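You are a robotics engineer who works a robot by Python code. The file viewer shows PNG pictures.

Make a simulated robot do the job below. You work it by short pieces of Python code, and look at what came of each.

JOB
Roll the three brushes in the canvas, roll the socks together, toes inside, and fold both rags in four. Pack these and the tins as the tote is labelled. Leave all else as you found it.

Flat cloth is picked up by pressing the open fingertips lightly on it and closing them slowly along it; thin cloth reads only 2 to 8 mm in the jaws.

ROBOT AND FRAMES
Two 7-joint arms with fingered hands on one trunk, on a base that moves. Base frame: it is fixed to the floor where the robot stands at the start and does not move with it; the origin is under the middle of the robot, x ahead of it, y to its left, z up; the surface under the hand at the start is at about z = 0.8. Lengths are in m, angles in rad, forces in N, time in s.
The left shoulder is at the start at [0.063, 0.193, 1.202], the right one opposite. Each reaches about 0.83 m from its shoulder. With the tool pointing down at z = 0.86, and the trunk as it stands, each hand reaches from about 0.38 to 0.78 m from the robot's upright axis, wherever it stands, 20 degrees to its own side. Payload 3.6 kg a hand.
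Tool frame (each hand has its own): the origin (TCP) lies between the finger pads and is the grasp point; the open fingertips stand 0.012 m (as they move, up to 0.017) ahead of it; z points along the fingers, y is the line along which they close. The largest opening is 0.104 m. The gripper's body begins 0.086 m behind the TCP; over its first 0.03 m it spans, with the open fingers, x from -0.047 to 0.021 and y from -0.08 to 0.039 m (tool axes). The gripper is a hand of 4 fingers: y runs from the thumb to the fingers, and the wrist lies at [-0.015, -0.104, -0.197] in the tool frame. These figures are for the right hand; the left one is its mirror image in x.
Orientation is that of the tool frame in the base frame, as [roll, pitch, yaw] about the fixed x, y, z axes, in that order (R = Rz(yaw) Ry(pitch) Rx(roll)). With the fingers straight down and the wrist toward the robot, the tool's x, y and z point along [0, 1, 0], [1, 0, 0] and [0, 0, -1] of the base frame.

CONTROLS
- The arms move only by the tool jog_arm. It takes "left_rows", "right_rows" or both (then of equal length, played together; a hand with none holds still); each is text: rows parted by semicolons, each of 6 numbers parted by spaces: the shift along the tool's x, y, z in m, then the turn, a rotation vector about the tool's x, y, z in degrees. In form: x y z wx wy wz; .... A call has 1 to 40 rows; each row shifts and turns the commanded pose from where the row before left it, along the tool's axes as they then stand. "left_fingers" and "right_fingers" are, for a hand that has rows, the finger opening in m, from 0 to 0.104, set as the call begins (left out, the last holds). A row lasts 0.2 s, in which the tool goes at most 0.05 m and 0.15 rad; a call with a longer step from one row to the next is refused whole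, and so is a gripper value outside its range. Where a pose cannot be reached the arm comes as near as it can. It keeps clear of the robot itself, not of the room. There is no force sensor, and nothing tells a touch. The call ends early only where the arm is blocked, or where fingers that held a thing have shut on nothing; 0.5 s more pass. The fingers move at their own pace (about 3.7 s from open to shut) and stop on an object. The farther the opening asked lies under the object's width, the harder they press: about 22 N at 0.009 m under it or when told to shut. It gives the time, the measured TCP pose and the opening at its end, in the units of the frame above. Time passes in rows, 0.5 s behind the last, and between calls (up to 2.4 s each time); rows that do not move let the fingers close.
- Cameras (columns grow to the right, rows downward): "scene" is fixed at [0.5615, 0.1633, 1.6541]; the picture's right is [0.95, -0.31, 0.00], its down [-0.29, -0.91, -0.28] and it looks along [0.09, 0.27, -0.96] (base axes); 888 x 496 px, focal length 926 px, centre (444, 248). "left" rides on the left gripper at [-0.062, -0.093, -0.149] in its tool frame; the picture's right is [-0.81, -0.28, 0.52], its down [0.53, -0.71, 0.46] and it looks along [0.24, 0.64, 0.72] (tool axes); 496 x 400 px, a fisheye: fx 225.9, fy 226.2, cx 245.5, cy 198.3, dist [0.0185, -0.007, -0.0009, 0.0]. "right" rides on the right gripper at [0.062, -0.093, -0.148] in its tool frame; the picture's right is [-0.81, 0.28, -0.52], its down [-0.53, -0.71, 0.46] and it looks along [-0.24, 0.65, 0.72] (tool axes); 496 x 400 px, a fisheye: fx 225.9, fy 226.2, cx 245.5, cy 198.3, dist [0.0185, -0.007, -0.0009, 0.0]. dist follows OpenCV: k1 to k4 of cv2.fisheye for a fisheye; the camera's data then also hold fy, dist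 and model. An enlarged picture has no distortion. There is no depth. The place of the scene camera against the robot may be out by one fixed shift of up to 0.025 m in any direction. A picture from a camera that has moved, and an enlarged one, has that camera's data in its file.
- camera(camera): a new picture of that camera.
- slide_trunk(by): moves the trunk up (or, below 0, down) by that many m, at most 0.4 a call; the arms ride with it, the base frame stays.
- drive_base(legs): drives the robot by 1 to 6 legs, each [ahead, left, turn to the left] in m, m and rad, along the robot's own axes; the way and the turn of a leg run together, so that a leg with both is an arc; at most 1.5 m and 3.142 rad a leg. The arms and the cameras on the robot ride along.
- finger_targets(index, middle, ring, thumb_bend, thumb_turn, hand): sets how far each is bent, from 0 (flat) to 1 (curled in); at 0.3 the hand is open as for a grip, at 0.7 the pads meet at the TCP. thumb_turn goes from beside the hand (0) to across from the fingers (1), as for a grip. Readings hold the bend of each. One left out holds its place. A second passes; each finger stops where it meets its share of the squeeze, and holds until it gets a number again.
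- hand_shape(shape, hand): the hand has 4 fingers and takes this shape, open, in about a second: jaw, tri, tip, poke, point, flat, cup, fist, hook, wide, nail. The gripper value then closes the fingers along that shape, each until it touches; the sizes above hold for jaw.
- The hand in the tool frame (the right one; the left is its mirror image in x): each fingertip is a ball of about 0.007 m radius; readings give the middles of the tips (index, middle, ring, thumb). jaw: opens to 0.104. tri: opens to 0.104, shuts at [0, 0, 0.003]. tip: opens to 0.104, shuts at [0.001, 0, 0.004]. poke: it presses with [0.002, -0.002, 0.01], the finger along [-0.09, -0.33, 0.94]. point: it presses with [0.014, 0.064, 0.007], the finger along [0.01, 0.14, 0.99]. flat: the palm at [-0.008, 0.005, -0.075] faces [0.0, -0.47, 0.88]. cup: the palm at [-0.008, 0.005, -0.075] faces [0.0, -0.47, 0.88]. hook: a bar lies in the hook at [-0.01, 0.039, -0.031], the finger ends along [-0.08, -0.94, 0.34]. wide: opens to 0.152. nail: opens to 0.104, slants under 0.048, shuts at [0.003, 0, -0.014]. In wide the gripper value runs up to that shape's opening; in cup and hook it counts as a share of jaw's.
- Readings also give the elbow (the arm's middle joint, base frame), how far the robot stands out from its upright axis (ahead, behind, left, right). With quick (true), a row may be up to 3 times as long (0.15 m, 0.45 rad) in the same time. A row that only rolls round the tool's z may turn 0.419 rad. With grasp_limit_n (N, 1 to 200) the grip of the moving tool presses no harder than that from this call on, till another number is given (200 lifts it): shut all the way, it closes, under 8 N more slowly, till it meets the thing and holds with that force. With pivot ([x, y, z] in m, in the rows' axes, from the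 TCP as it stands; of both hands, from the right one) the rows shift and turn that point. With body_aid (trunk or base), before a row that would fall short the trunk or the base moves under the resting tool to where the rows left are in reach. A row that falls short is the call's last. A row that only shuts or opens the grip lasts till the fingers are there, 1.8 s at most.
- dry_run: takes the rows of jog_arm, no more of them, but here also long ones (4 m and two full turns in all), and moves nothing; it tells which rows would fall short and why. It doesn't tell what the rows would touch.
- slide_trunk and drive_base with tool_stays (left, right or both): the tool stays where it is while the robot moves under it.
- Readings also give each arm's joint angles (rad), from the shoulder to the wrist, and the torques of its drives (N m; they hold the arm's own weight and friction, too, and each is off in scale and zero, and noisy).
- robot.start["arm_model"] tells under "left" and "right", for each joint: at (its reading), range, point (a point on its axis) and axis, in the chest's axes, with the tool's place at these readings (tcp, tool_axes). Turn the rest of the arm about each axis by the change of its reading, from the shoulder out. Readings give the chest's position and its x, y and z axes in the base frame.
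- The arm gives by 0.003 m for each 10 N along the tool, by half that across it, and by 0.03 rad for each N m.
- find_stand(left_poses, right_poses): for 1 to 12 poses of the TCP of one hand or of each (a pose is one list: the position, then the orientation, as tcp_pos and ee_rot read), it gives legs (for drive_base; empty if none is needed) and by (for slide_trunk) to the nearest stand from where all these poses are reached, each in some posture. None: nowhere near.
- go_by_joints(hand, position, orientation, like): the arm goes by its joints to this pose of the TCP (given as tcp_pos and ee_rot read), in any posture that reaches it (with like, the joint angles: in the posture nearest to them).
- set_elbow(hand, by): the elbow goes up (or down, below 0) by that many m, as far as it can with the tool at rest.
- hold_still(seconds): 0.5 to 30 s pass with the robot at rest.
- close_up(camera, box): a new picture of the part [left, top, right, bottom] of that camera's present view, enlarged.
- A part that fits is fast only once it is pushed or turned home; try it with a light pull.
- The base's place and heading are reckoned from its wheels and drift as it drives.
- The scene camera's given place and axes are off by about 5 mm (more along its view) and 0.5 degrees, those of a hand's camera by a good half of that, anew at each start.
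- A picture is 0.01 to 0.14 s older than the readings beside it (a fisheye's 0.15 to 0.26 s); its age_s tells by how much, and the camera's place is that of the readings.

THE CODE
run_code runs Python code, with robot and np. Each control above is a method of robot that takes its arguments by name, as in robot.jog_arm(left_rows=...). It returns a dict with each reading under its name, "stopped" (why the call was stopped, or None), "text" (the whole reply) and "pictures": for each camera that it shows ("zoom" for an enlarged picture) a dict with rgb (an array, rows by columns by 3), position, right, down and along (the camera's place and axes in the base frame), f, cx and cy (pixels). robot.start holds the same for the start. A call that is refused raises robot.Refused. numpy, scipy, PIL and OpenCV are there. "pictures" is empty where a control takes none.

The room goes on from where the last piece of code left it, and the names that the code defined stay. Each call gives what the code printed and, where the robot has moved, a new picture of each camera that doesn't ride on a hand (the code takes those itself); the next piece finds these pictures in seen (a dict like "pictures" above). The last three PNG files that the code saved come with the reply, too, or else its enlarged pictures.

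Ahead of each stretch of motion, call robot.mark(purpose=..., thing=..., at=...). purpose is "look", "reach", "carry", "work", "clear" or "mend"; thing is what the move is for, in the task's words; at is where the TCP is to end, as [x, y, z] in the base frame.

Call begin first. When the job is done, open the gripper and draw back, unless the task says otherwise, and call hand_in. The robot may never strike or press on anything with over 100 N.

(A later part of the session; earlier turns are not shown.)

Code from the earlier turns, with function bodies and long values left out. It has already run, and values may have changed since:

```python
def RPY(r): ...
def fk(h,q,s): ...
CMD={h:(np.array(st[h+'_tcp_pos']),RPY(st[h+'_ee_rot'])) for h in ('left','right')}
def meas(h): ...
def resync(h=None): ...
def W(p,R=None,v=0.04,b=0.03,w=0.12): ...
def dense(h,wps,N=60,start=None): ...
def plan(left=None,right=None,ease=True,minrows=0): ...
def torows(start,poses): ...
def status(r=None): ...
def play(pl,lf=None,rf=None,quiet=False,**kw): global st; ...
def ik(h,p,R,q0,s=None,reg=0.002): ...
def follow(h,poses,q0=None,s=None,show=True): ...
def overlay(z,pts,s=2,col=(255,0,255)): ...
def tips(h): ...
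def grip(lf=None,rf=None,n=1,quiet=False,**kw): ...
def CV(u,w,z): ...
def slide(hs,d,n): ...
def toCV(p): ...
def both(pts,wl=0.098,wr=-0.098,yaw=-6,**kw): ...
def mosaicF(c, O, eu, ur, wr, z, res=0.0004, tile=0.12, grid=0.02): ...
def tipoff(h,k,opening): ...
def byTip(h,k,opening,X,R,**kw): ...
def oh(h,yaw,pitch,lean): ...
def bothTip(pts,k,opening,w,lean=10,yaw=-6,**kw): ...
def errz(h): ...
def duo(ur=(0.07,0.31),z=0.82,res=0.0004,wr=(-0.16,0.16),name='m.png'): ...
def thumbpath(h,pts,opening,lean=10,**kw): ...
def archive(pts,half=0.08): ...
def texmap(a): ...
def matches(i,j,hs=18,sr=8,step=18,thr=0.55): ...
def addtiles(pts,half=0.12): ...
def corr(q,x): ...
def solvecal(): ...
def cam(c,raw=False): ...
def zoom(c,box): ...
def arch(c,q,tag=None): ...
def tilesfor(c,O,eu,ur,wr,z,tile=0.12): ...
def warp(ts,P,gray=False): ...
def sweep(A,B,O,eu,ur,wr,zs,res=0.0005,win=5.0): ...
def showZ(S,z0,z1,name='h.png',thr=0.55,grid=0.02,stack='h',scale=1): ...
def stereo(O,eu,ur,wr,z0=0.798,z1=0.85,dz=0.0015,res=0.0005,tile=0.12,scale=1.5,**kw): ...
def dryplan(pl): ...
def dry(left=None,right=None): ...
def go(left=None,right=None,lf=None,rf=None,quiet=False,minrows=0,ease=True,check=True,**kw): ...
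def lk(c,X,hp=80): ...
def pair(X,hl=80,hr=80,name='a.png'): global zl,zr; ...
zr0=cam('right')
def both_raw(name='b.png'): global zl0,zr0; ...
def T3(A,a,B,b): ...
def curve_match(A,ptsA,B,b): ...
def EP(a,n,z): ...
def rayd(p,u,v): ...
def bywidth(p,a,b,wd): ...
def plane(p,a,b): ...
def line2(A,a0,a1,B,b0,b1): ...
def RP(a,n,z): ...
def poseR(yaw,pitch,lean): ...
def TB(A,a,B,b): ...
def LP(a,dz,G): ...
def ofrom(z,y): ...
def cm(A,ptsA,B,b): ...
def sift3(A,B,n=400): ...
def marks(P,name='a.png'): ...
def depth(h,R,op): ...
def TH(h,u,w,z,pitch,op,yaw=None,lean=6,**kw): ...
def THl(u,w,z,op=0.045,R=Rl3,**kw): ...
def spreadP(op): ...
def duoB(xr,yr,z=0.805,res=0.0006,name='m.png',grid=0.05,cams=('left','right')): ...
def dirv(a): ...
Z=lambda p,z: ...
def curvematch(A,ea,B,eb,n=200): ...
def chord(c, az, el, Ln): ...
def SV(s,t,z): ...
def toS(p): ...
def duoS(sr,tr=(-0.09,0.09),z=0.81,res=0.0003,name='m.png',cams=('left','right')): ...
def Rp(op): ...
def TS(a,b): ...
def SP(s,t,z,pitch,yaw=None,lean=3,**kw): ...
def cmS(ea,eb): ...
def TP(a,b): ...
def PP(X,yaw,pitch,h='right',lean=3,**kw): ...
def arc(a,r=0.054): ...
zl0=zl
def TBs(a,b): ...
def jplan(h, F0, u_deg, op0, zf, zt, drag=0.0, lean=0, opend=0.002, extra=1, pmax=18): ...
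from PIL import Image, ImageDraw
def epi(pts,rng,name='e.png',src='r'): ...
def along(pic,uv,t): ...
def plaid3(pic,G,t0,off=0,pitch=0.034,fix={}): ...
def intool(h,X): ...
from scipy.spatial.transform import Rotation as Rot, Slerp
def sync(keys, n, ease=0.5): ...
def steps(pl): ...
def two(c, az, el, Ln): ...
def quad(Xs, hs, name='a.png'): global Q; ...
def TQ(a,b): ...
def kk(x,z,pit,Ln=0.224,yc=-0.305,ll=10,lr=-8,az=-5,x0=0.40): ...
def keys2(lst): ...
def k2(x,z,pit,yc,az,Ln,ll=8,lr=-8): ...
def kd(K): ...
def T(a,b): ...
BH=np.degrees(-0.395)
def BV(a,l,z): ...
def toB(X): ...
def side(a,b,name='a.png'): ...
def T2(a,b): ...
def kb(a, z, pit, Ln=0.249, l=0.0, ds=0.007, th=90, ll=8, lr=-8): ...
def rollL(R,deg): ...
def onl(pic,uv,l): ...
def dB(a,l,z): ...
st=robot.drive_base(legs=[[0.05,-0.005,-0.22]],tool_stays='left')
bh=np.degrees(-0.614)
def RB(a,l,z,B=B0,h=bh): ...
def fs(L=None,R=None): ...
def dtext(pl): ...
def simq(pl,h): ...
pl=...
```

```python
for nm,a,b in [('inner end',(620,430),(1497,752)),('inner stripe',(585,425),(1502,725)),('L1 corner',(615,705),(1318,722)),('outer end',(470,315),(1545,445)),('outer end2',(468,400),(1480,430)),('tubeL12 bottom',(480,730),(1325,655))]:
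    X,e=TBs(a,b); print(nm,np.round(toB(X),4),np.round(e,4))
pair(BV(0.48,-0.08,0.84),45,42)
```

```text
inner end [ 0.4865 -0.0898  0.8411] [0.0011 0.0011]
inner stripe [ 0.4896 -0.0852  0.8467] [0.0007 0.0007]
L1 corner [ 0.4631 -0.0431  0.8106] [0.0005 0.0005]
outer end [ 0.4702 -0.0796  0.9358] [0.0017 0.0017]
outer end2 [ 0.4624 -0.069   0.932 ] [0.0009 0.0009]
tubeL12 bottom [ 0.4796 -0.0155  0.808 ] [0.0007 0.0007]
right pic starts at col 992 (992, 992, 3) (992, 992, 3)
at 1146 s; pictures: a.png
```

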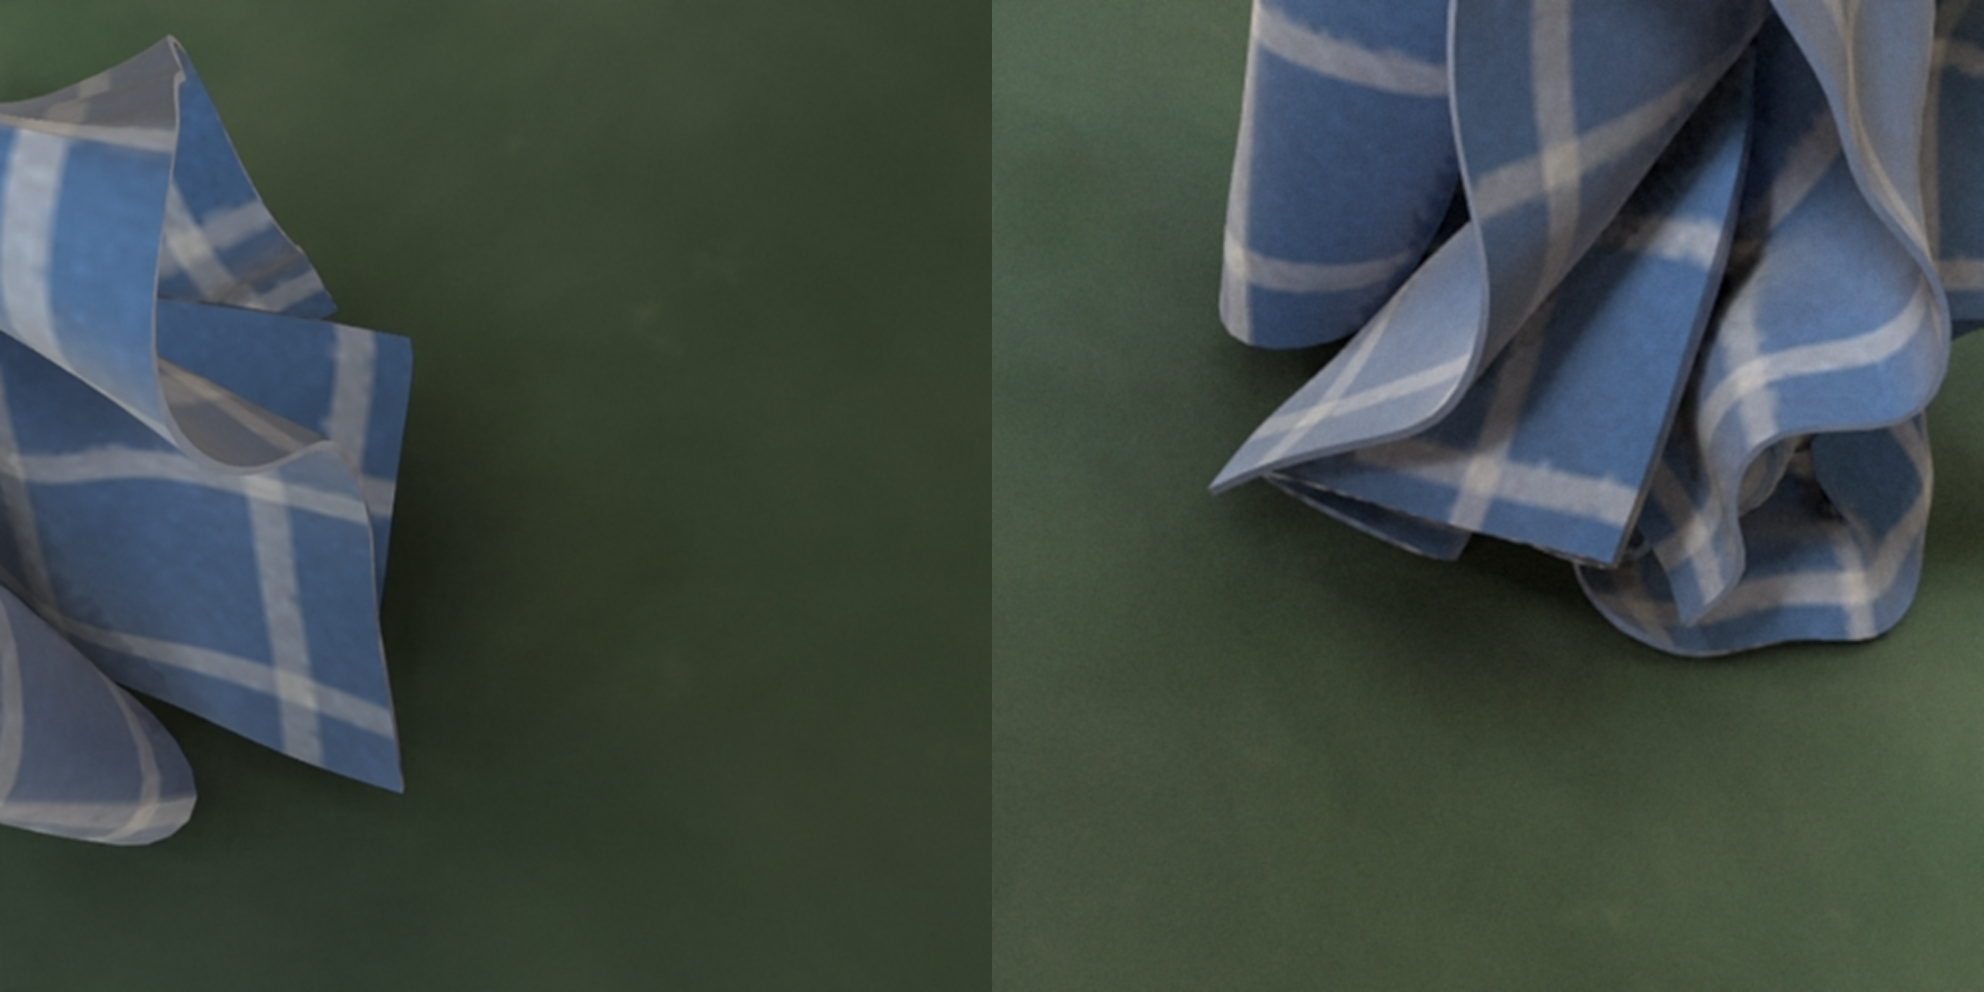

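```python
P={}
for nm,a,b in [('end',(410,341),(1618,565)),('foldstripe',(356,328),(1636,507)),('edge stripe',(394,497),(1466,527)),('cross',(340,492),(1487,475)),('L4 corner',(335,307),(1690,620)),('L4 bend',(172,38),(1945,340)),('L1 corner',(402,792),(1212,490)),('L1 edge',(330,440),(1445,415))]:
    X,e=TBs(a,b); P[nm]=toB(X); print(nm,np.round(toB(X),4),np.round(e,4))
u=P['foldstripe']-P['end']; u/=np.linalg.norm(u); v=P['edge stripe']-P['end']; v/=np.linalg.norm(v); n=np.cross(u,v); n/=np.linalg.norm(n)
print(u,v,n,u@v)
epi([(1715,245),(1752,60),(1455,555),(1700,655),(1875,635)],(0.24,0.36,0.01))
```

```text
end [ 0.4872 -0.0896  0.839 ] [0.0011 0.0011]
foldstripe [ 0.4904 -0.0858  0.8449] [0.0009 0.0009]
edge stripe [ 0.4793 -0.0719  0.8294] [0.0004 0.0004]
cross [ 0.4832 -0.0676  0.8333] [0.0008 0.0008]
L4 corner [ 0.5066 -0.0888  0.8205] [0.0007 0.0007]
L4 bend [ 0.5148 -0.0985  0.8816] [0.0001 0.0001]
L1 corner [ 0.4632 -0.0431  0.81  ] [0.0006 0.0006]
L1 edge [ 0.476  -0.0701  0.8501] [0.0037 0.0037]
[0.41488525 0.49267623 0.76494468] [-0.36523226  0.81830519 -0.44382655] [-0.84790092 -0.09561526  0.52146117] -0.08787271148158635
at 1146 s; pictures: e.png
```

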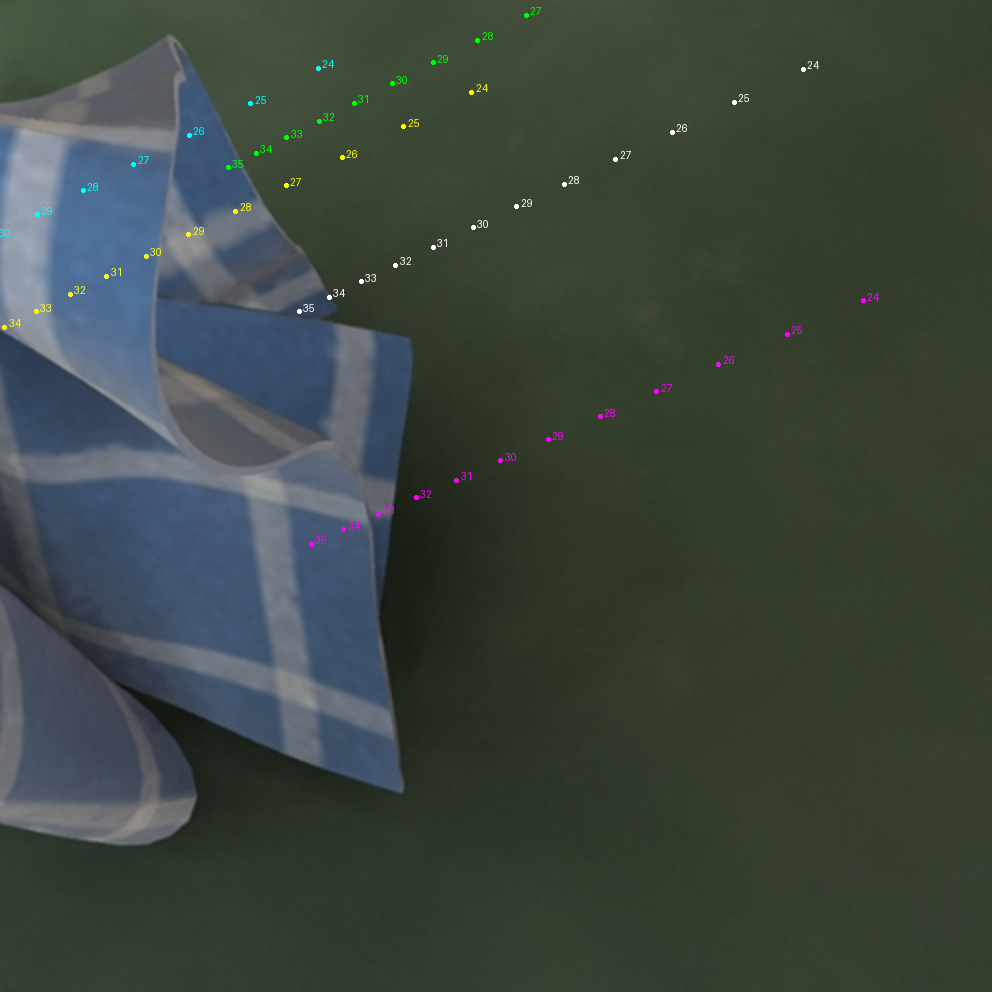

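```python
Rr=oh('right',BH+5,-8,68)
pl=plan([W(BV(0.535,0.04,0.978),oh('left',bh-4,15,-14),v=0.012)],[W(BV(0.495,-0.10,0.89),Rr,w=0.11)],True,0)
print(dtext(pl),len(pl['left']))
Q=simq(pl,'right'); print(np.round(Q[-1],2))
for i in (0,len(pl['right'])//2,-1):
    p,R=pl['right'][i]; print('wrist',np.round(p+R@np.array([-0.015,-0.104,-0.197]),3),'tcp',np.round(toB(p),3),'lefttcp',np.round(toB(pl['left'][i][0]),3))
print(np.round(fk('right',Q[-1][:7],st)[2],3))
both_raw()
```

```text
['every row is in reach'] 12
[ 1.86  0.75 -2.18  1.75  0.97  0.29  1.72  0.    0.  ]
wrist [ 0.148 -0.9    1.083] tcp [ 0.442 -0.196  0.909] lefttcp [ 0.523 -0.032  0.956]
wrist [ 0.187 -0.92   1.024] tcp [ 0.472 -0.141  0.898] lefttcp [0.53  0.009 0.969]
wrist [ 0.204 -0.908  0.964] tcp [ 0.495 -0.1    0.89 ] lefttcp [0.535 0.04  0.978]
[[-0.047 -0.642  1.201]
 [-0.087 -0.697  1.201]
 [-0.068 -0.788  1.191]
 [-0.002 -0.994  1.149]
 [ 0.07  -0.985  1.085]
 [ 0.203 -0.908  0.964]
 [ 0.245 -0.879  0.943]]
at 1146 s; pictures: scene, b.png
```

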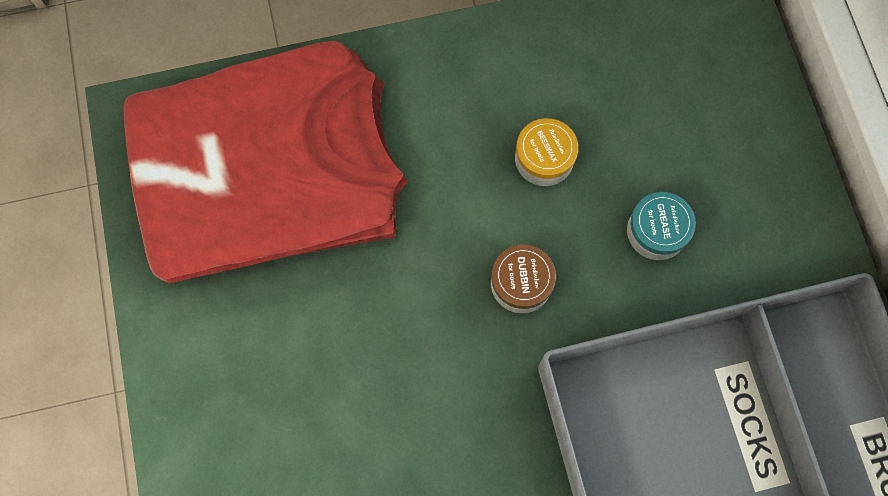

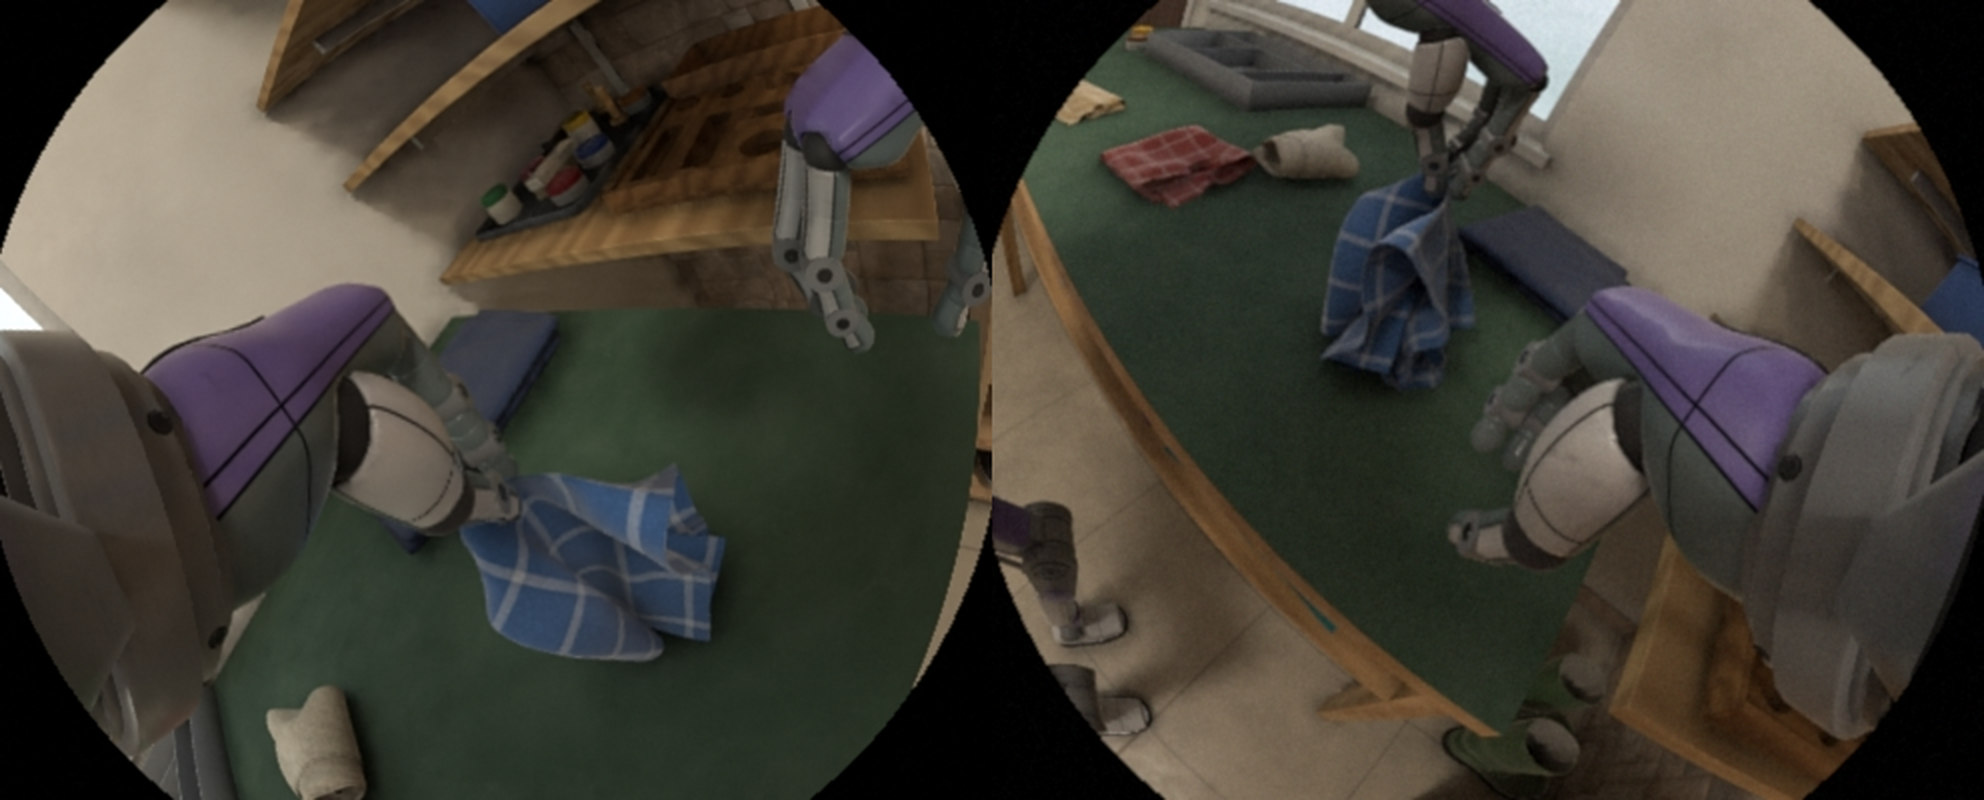

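```python
print(TB(zl0,(938,220),zr0,(1613-992,708)))
print(TB(zl0,(345,185),zr0,(1797-992,224)))
print(TB(zl0,(258,105),zr0,(1865-992,135)))
```

```text
(array([ 0.227 , -0.9571,  0.8643]), array([0.0026, 0.0026]))
(array([ 0.894 , -1.0334,  1.0749]), array([0.0039, 0.0039]))
(array([ 0.8813, -1.0255,  1.2636]), array([0.0027, 0.0027]))
at 1146 s; pictures: none, as the robot has not moved
```

```python
Rr=oh('right',BH+5,-8,68)
pl=sync({'left':[W(BV(0.528,0.015,0.968),oh('left',bh-6,15,-9)),W(BV(0.535,0.06,0.978),oh('left',bh-4,15,-14))],'right':[W(BV(0.465,-0.13,0.905),oh('right',BH+20,0,35)),W(BV(0.495,-0.08,0.89),Rr)]},14)
print(dtext(pl),steps(pl))
robot.mark(purpose='mend',thing='blue rag',at=[float(x) for x in BV(0.495,-0.08,0.89)])
play(pl,rf=0.02)
pair(BV(0.50,0.01,0.87),70,90)
```

```text
left max step 0.0091 max rot 0.019
right max step 0.0125 max rot 0.121
dist [0.187 0.185 0.181 0.178 0.175 0.172 0.17  0.169 0.168 0.168 0.168 0.168 0.169 0.17 ]
['every row is in reach'] None
left: p=[ 0.4493 -0.6253  0.9781] err=[-0.2 -0.3  0.1]mm 0.4deg open=0.0 q=[ 1.99  0.97 -1.82  2.46  0.44 -1.57  1.48]
right: p=[ 0.3582 -0.7397  0.8902] err=[-0.5 -0.9  0.2]mm 0.4deg open=0.021 q=[ 1.8   0.73 -2.1   1.76  1.    0.23  1.66]
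t 1149.5 stopped None chest [0.0095, -0.5291, 1.2103] base [-0.027, -0.5024, -0.614]
right pic starts at col 992 (992, 992, 3) (992, 992, 3)
at 1150 s; pictures: scene, a.png
```

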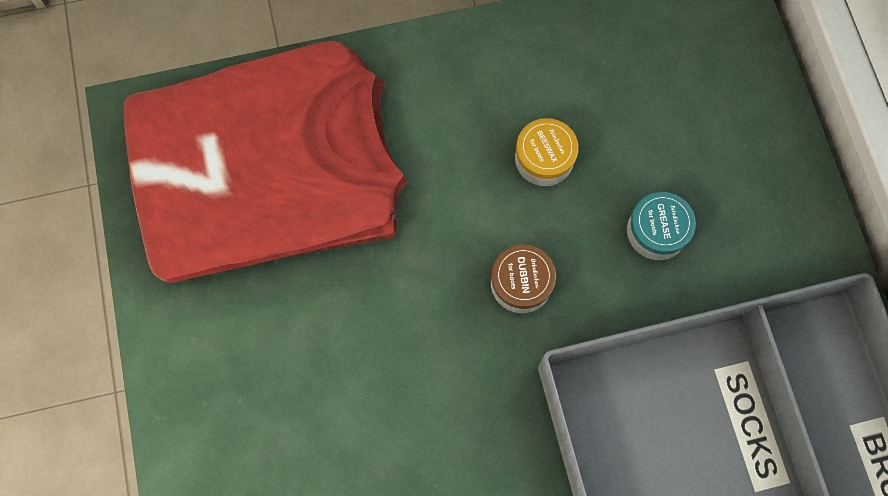

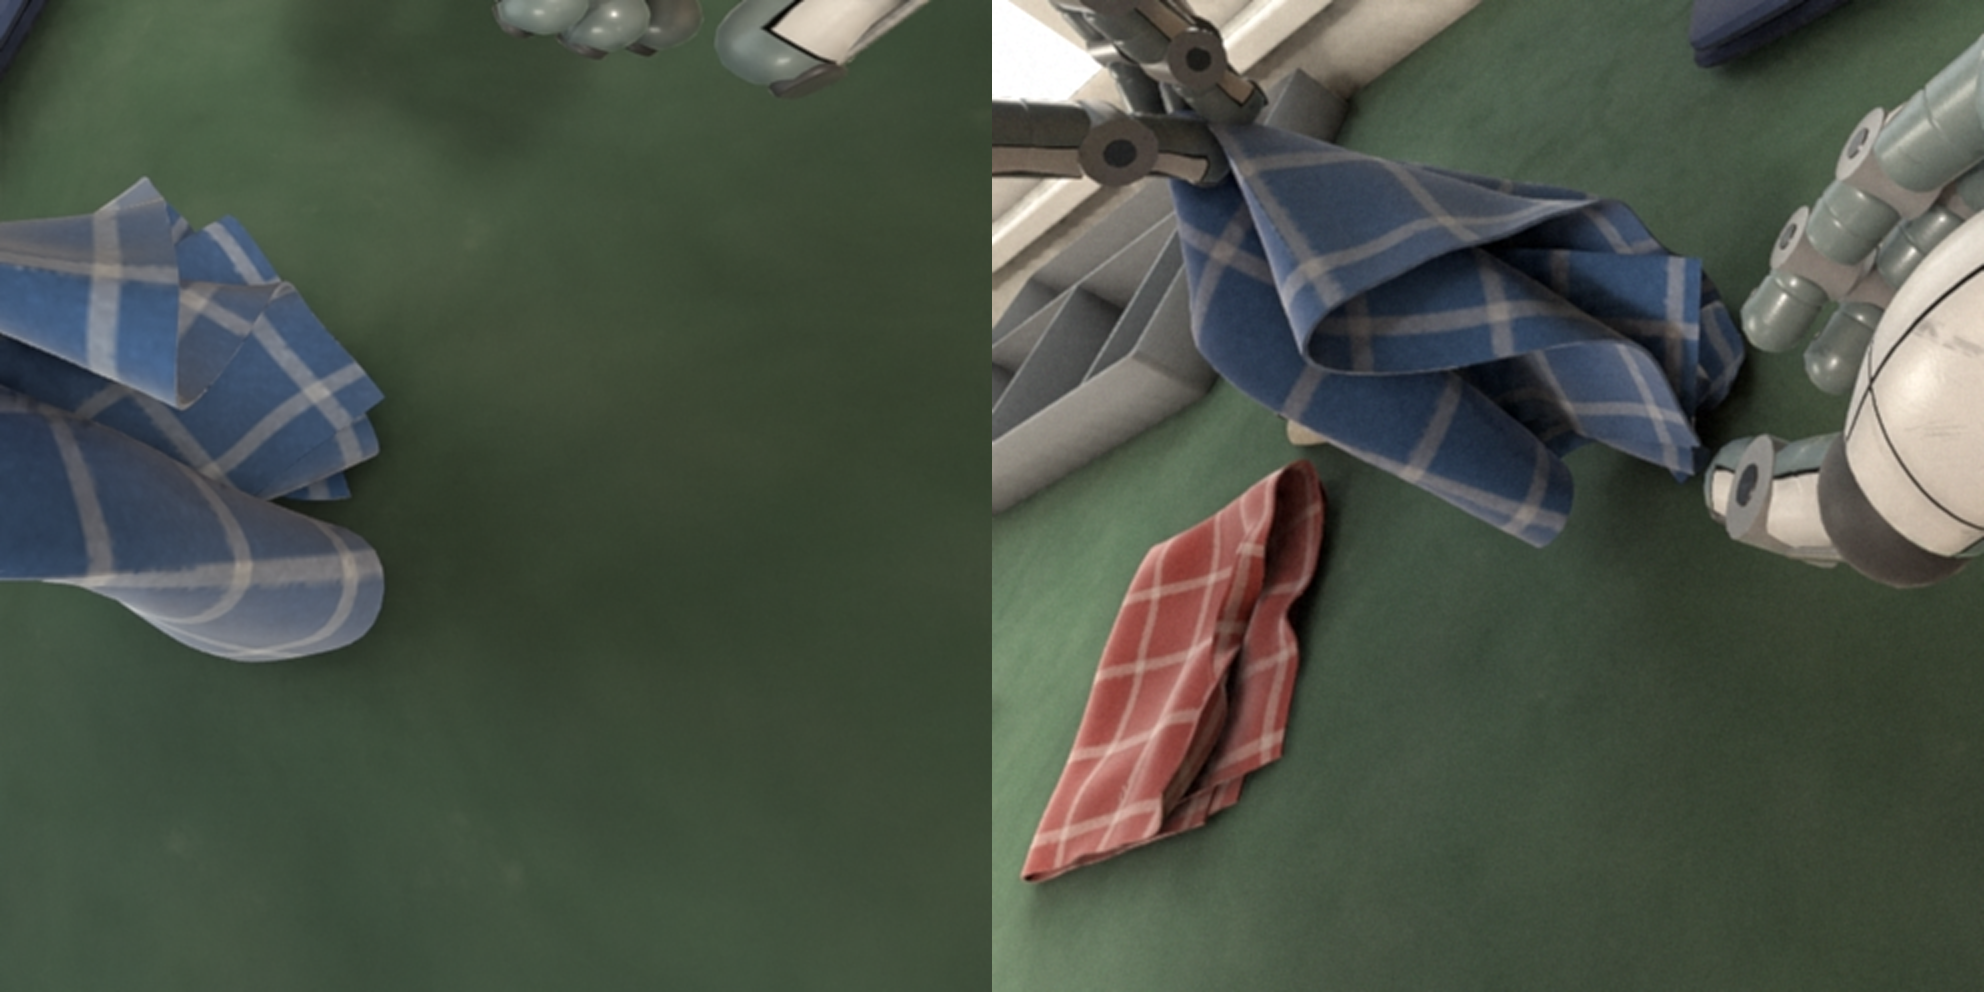

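```python
X,e=TBs((228,215),(1700,260)); print(toB(X),e)
pair(X+dB(0,0.005,0.005),36,40)
```

```text
[ 0.5584 -0.0031  0.8568] [0.0005 0.0005]
right pic starts at col 992 (992, 992, 3) (992, 992, 3)
at 1150 s; pictures: a.png
```

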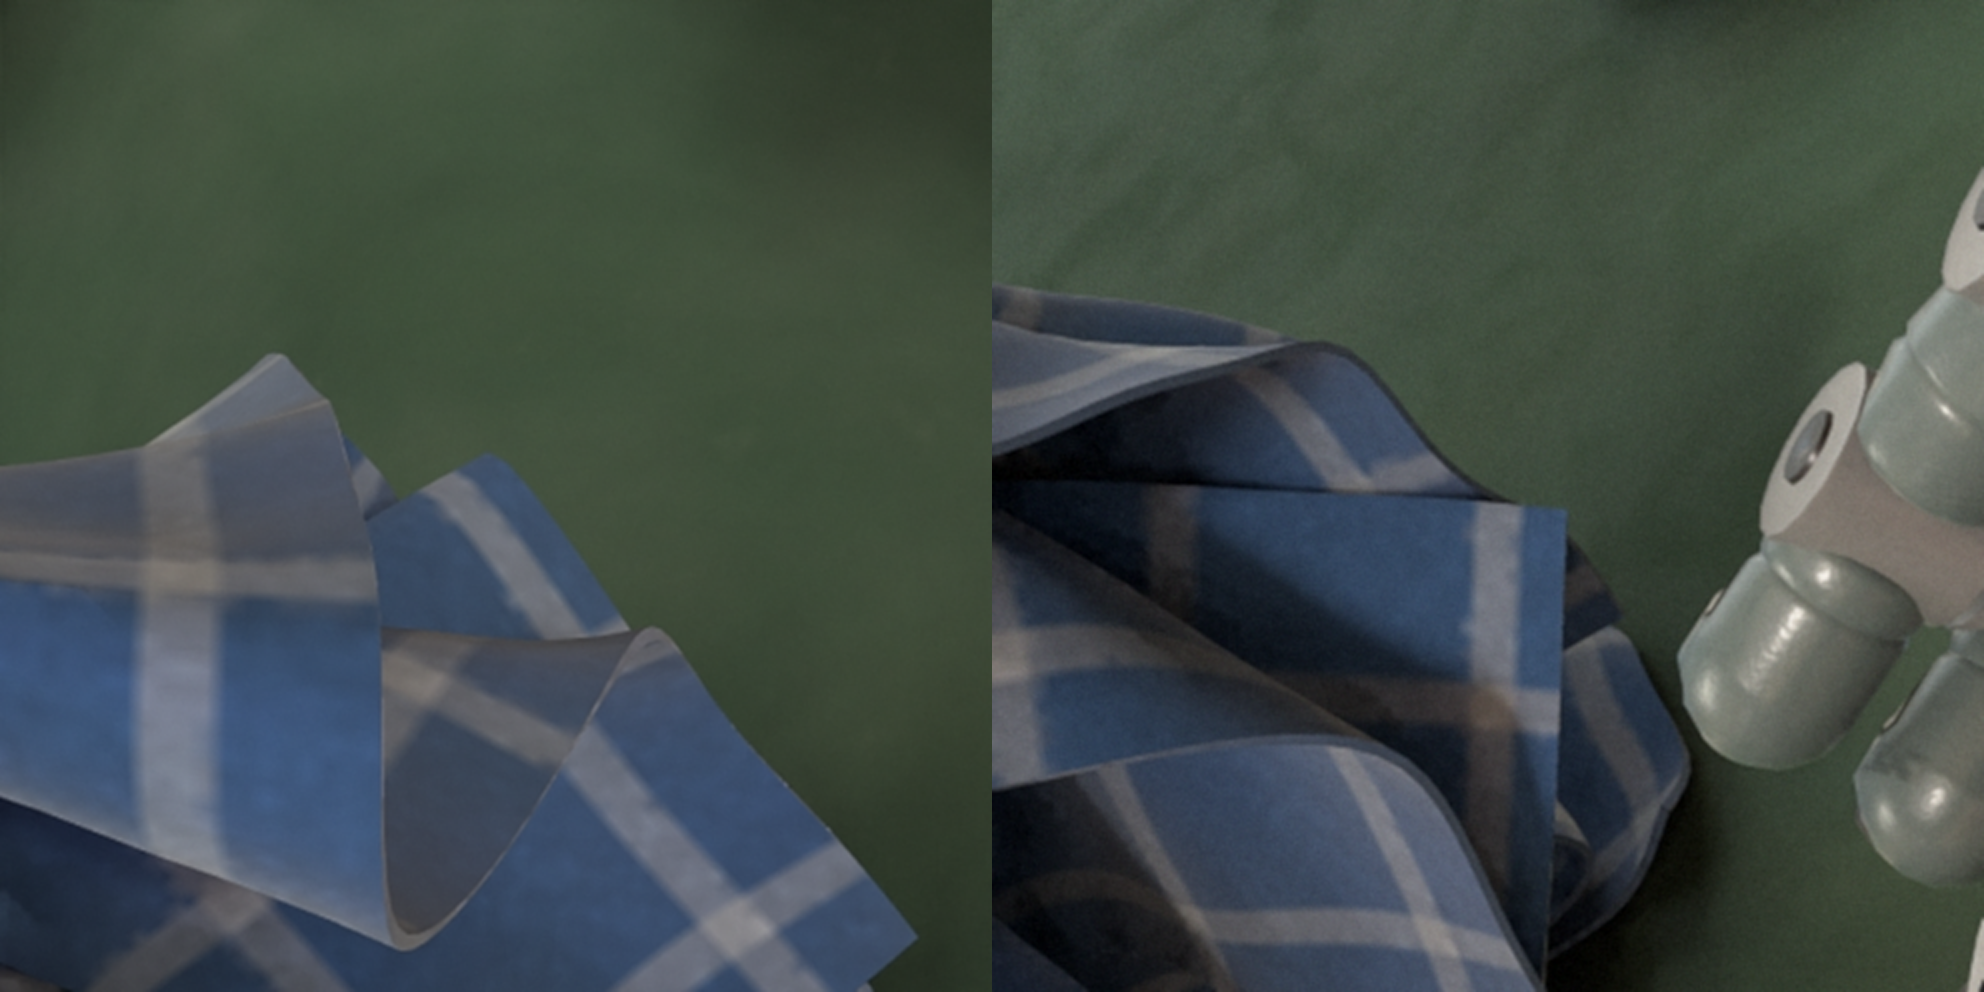

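```python
P={}
for nm,a,b in [('end',(492,453),(1566,509)),('foldstripe',(440,483),(1500,505)),('edge stripe',(626,630),(1558,712)),('L1 edge s',(665,642),(1345,742)),('L1 cross',(580,745),(1355,775)),('L4 bend',(278,353),(1325,342)),('L4 kink',(330,402),(1130,385))]:
    X,e=TBs(a,b); P[nm]=toB(X); print(nm,np.round(toB(X),4),np.round(e,4))
u=P['foldstripe']-P['end']; u/=np.linalg.norm(u); v=P['edge stripe']-P['end']; v/=np.linalg.norm(v); n=np.cross(u,v); n/=np.linalg.norm(n)
print(u,v,n,u@v)
epi([(1172,485),(1618,620),(1450,465),(1430,790),(1345,742)],(0.2,0.33,0.005))
```

```text
end [ 0.5599 -0.0023  0.8565] [0. 0.]
foldstripe [0.5586 0.0033 0.8606] [0.0002 0.0002]
edge stripe [0.5435 0.0032 0.8436] [0.0007 0.0007]
L1 edge s [0.5246 0.0016 0.8691] [0.0001 0.0001]
L1 cross [0.5292 0.014  0.858 ] [0.0011 0.0011]
L4 bend [0.5601 0.0032 0.8891] [0.0002 0.0002]
L4 kink [0.5407 0.0032 0.9054] [0.002 0.002]
[-0.18410569  0.79307067  0.58064103] [-0.76002527  0.25488652 -0.59782476] [-0.6221228  -0.55137184  0.55583479] -0.0050535756911703365
at 1150 s; pictures: e.png
```

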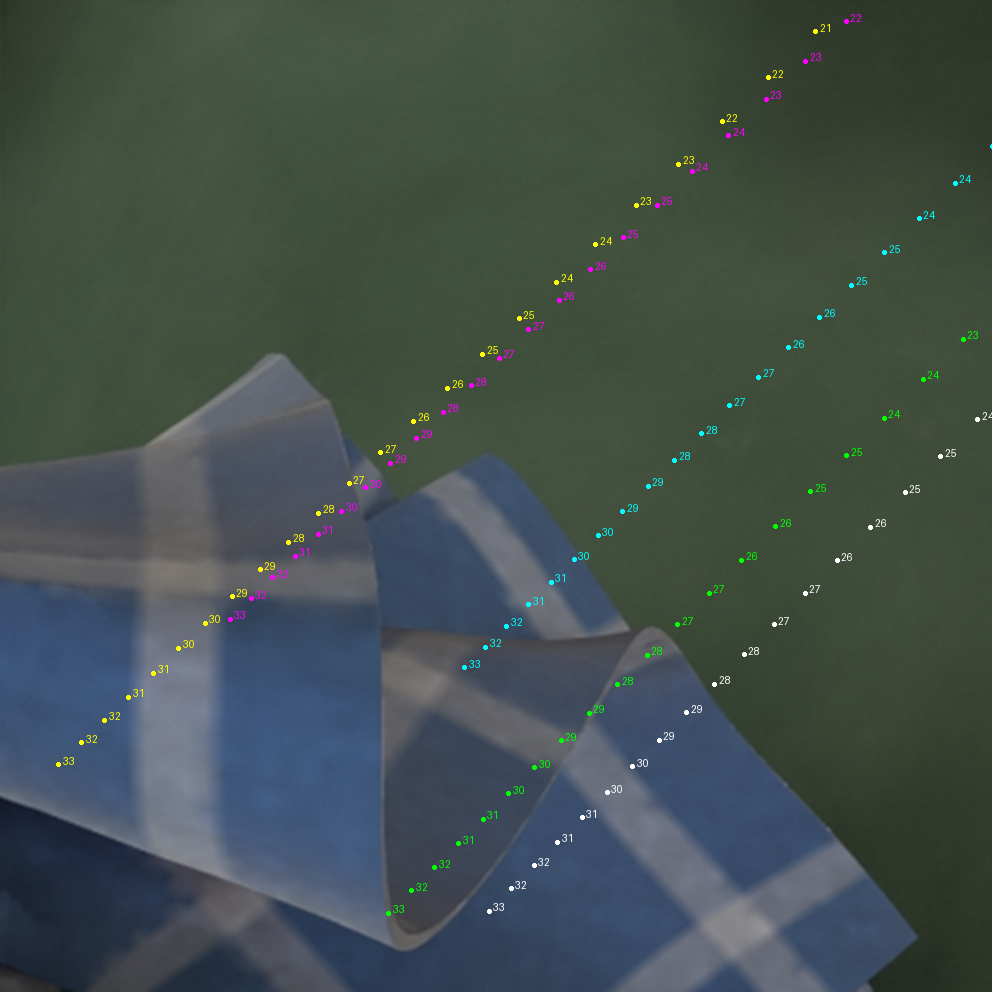

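```python
E=P['end']; dd=(u+v)/np.linalg.norm(u+v)
Pp=E+0.010*u+0.009*v
Rr=oh('right',BH+8,-32,70)
def PB(Xb,R,**kw): return W(BV(*Xb)-R@np.array([0,0,0.0035]),R,**kw)
k=PB(Pp-0.022*dd,Rr,v=0.02)
pl=plan(None,[PB(Pp-0.05*dd+np.array([0,0,0.008]),oh('right',BH+7,-24,70),v=0.03),k],True,0)
print(dtext(pl)); Q=simq(pl,'right'); print(np.round(fk('right',Q[-1][:7],st)[2],3))
box=np.array([[x,y,z] for x in (-0.045,0.02) for y in (-0.05,0.045) for z in (-0.05,-0.1)]); print((k['p']+box@Rr.T)[:,2].min())
robot.mark(purpose='mend',thing='blue rag',at=[float(x) for x in k['p']])
play(pl,rf=0.016)
pair(BV(*Pp),36,45)
```

```text
['every row is in reach']
[[-0.047 -0.641  1.202]
 [-0.087 -0.697  1.202]
 [-0.017 -0.76   1.201]
 [ 0.155 -0.895  1.176]
 [ 0.227 -0.903  1.112]
 [ 0.345 -0.872  0.959]
 [ 0.375 -0.838  0.928]]
0.813004560415861
STOPPED stopped in row 4 (right hand): the arm was blocked; the commanded pose is now the measured one
left: p=[ 0.4483 -0.6249  0.9784] err=[-1.2  0.1  0.4]mm 0.4deg open=0.0 q=[ 1.99  0.97 -1.82  2.46  0.44 -1.57  1.48]
right: p=[ 0.3959 -0.7353  0.8776] err=[-55.6 -31.9  19.4]mm 17.1deg open=0.0137 q=[ 1.92  0.51 -2.29  1.57  0.98  0.35  1.96]
t 1151.0 stopped stopped in row 4 (right hand): the arm was blocked; the commanded pose is now the measured one chest [0.0084, -0.5285, 1.2105] base [-0.027, -0.5024, -0.614]
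Traceback (most recent call last):
  File "code500", line 10, in <module>
    play(pl,rf=0.016)
    ~~~~^^^^^^^^^^^^^
  File "code7", line 73, in play
    print('STOPPED',r['stopped']); status(); resync(); raise RuntimeError('stopped')
                                                       ^^^^^^^^^^^^^^^^^^^^^^^^^^^^^
RuntimeError: stopped
at 1151 s; pictures: scene
```

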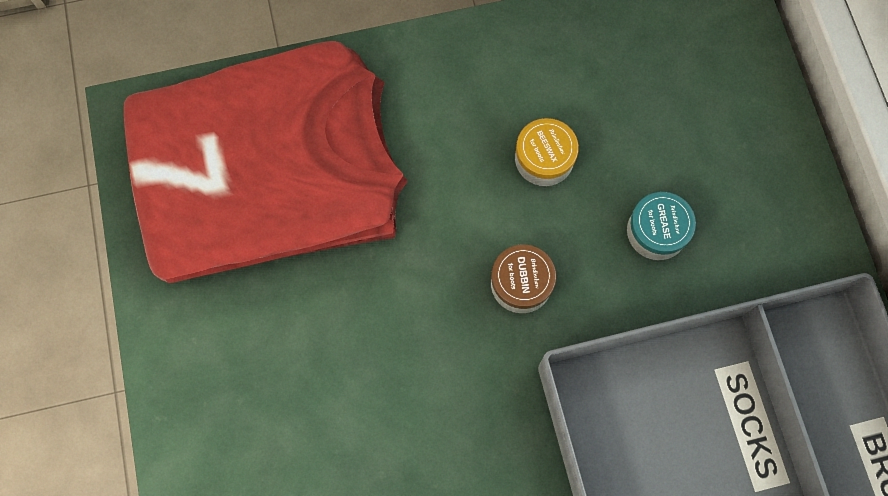

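```python
print(st['text'])
print(np.round(fk('right',np.array(st['right_joint angles']),st)[2],3))
old_l=zl0
both_raw()
z=zoom('left',[150,0,350,200]); Image.fromarray(z['rgb']).resize((992,992),Image.LANCZOS).save('a.png')
```

```text
clock: 1151.0
left_tcp_pos: [0.4483, -0.6249, 0.9784]
left_ee_rot: [2.876, -0.233, 0.955]
left_opening: 0.0
left_shape: jaw
left_bend: [0.69, 0.71, 0.72, 0.7, 1.0]
left_fingertips: [[-0.0035, 0.0054, 0.0038], [0.0114, 0.0013, 0.0055], [0.0272, 0.0001, 0.0005], [-0.0001, -0.0096, 0.0037]]
left_joint angles: [1.991, 0.967, -1.82, 2.464, 0.435, -1.571, 1.475]
left_joint torques: [10.68, 0.46, 5.56, 1.5, -0.84, -0.2, 0.15]
left_elbow: [0.437, -0.3, 1.191]
right_tcp_pos: [0.3959, -0.7353, 0.8776]
right_ee_rot: [-2.495, -1.127, 0.685]
right_opening: 0.0137
right_shape: jaw
right_bend: [0.7, 0.68, 0.64, 0.78, 1.0]
right_fingertips: [[0.006, 0.0094, 0.0023], [-0.0108, 0.0118, 0.0037], [-0.0275, 0.0163, -0.0002], [0.0023, -0.0036, -0.001]]
right_joint angles: [1.925, 0.513, -2.292, 1.566, 0.979, 0.349, 1.962]
right_joint torques: [18.8, -0.21, 6.27, -1.25, 0.26, 1.4, 0.15]
right_elbow: [0.065, -0.968, 1.159]
right joints allow a turn about the tool's z of: [0.349, -1.396]
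trunk travel left (down, up): [-0.433, 0.103]
robot x, y, heading: [-0.027, -0.5024, -0.614]
stands out: [0.55, 0.26, 0.5, 0.4]
chest position: [0.0084, -0.5285, 1.2105]
chest axes: [[0.7404, -0.5213, -0.4243], [0.5757, 0.8177, 0.0001], [0.3469, -0.2444, 0.9055]]
stopped in row 4 (right hand): the arm was blocked; the commanded pose is now the measured one
[[-0.049 -0.641  1.202]
 [-0.088 -0.696  1.202]
 [-0.048 -0.781  1.195]
 [ 0.064 -0.967  1.159]
 [ 0.135 -0.961  1.094]
 [ 0.259 -0.892  0.959]
 [ 0.297 -0.861  0.935]]
at 1151 s; pictures: b.png, a.png
```

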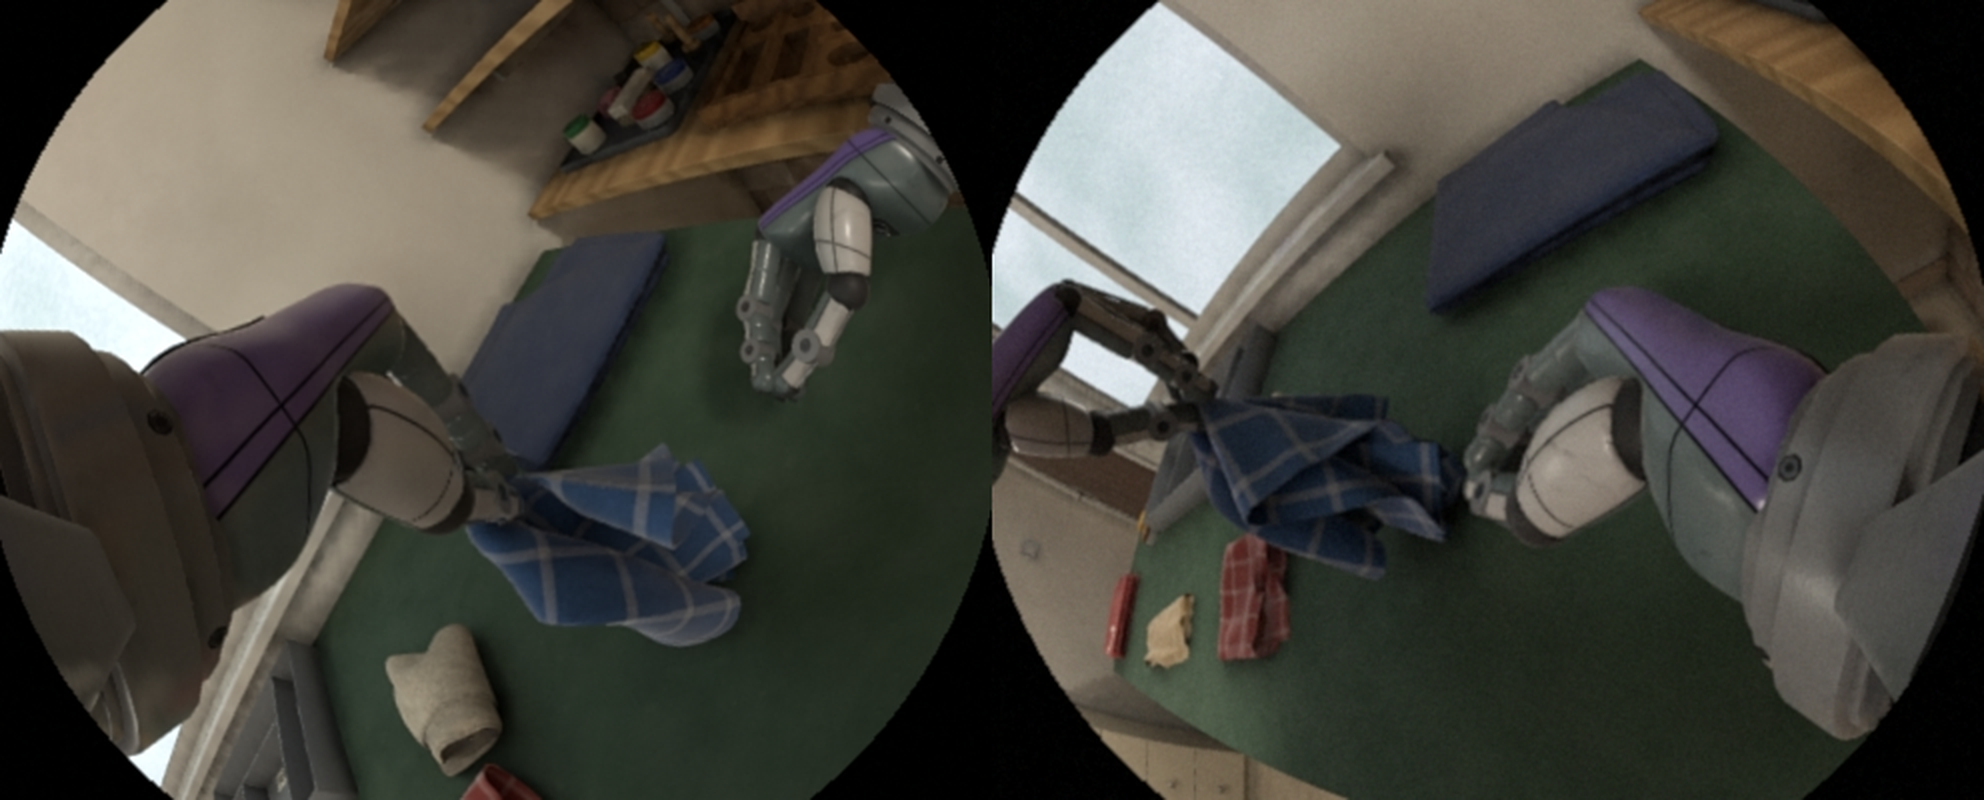

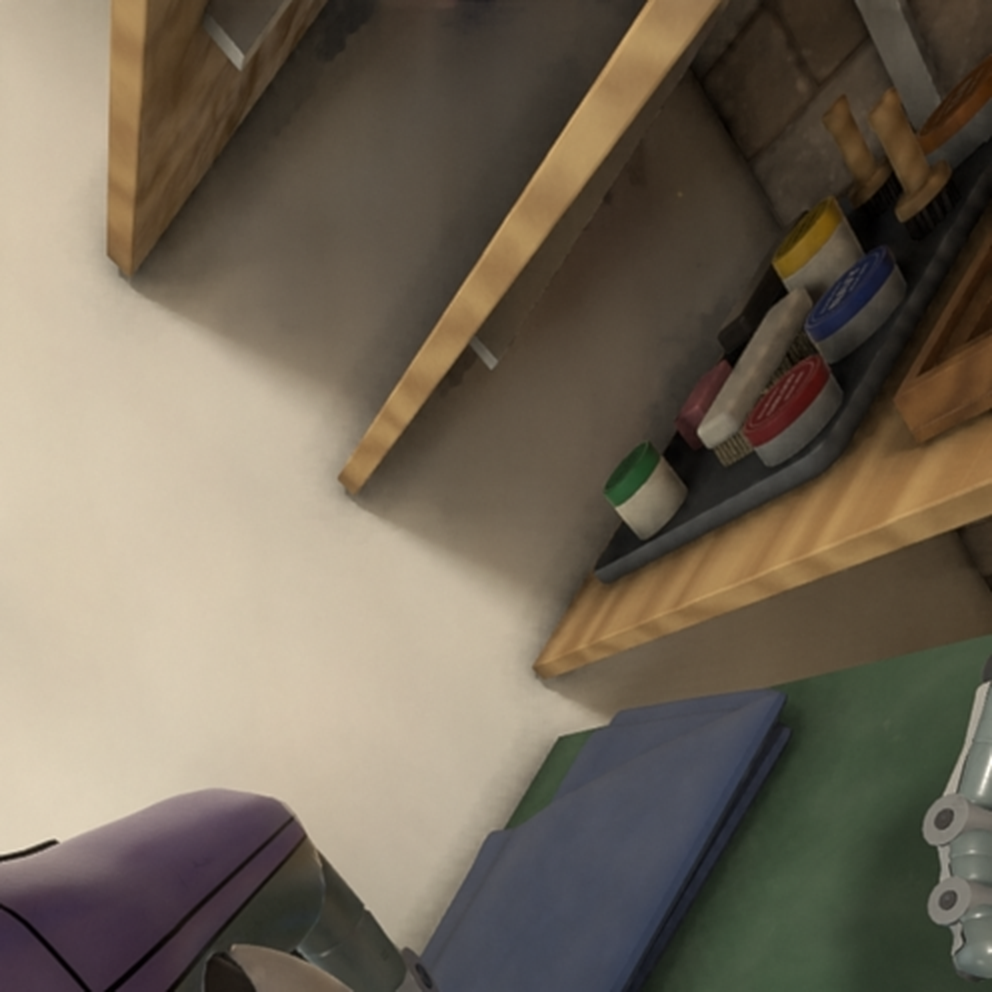

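```python
robot.mark(purpose='mend',thing='blue rag',at=[0.438,-0.545,0.978])
st=robot.drive_base(legs=[[-0.052,0.06,0.0]]); resync(); status()
print(st['right_fingertips'],st['right_joint torques'],st['right_elbow'])
pair(BV(0.515,0.08,0.87),60,80)
```

```text
left: p=[ 0.4416 -0.5469  0.978 ] err=[0. 0. 0.]mm 0.0deg open=0.0 q=[ 1.99  0.97 -1.82  2.46  0.44 -1.57  1.48]
right: p=[ 0.3888 -0.6581  0.8778] err=[0. 0. 0.]mm 0.0deg open=0.0162 q=[ 1.93  0.52 -2.29  1.57  0.98  0.35  1.96]
t 1153.0 stopped None chest [0.0021, -0.4493, 1.2105] base [-0.0335, -0.4209, -0.612]
[[0.0063, 0.0153, 0.0033], [-0.0102, 0.0149, 0.0034], [-0.0275, 0.0163, -0.0002], [0.0003, -0.0153, 0.0032]] [16.86, -0.01, 5.8, -0.32, 0.23, 1.33, 0.07] [0.056, -0.889, 1.159]
right pic starts at col 992 (992, 992, 3) (992, 992, 3)
at 1154 s; pictures: scene, a.png
```

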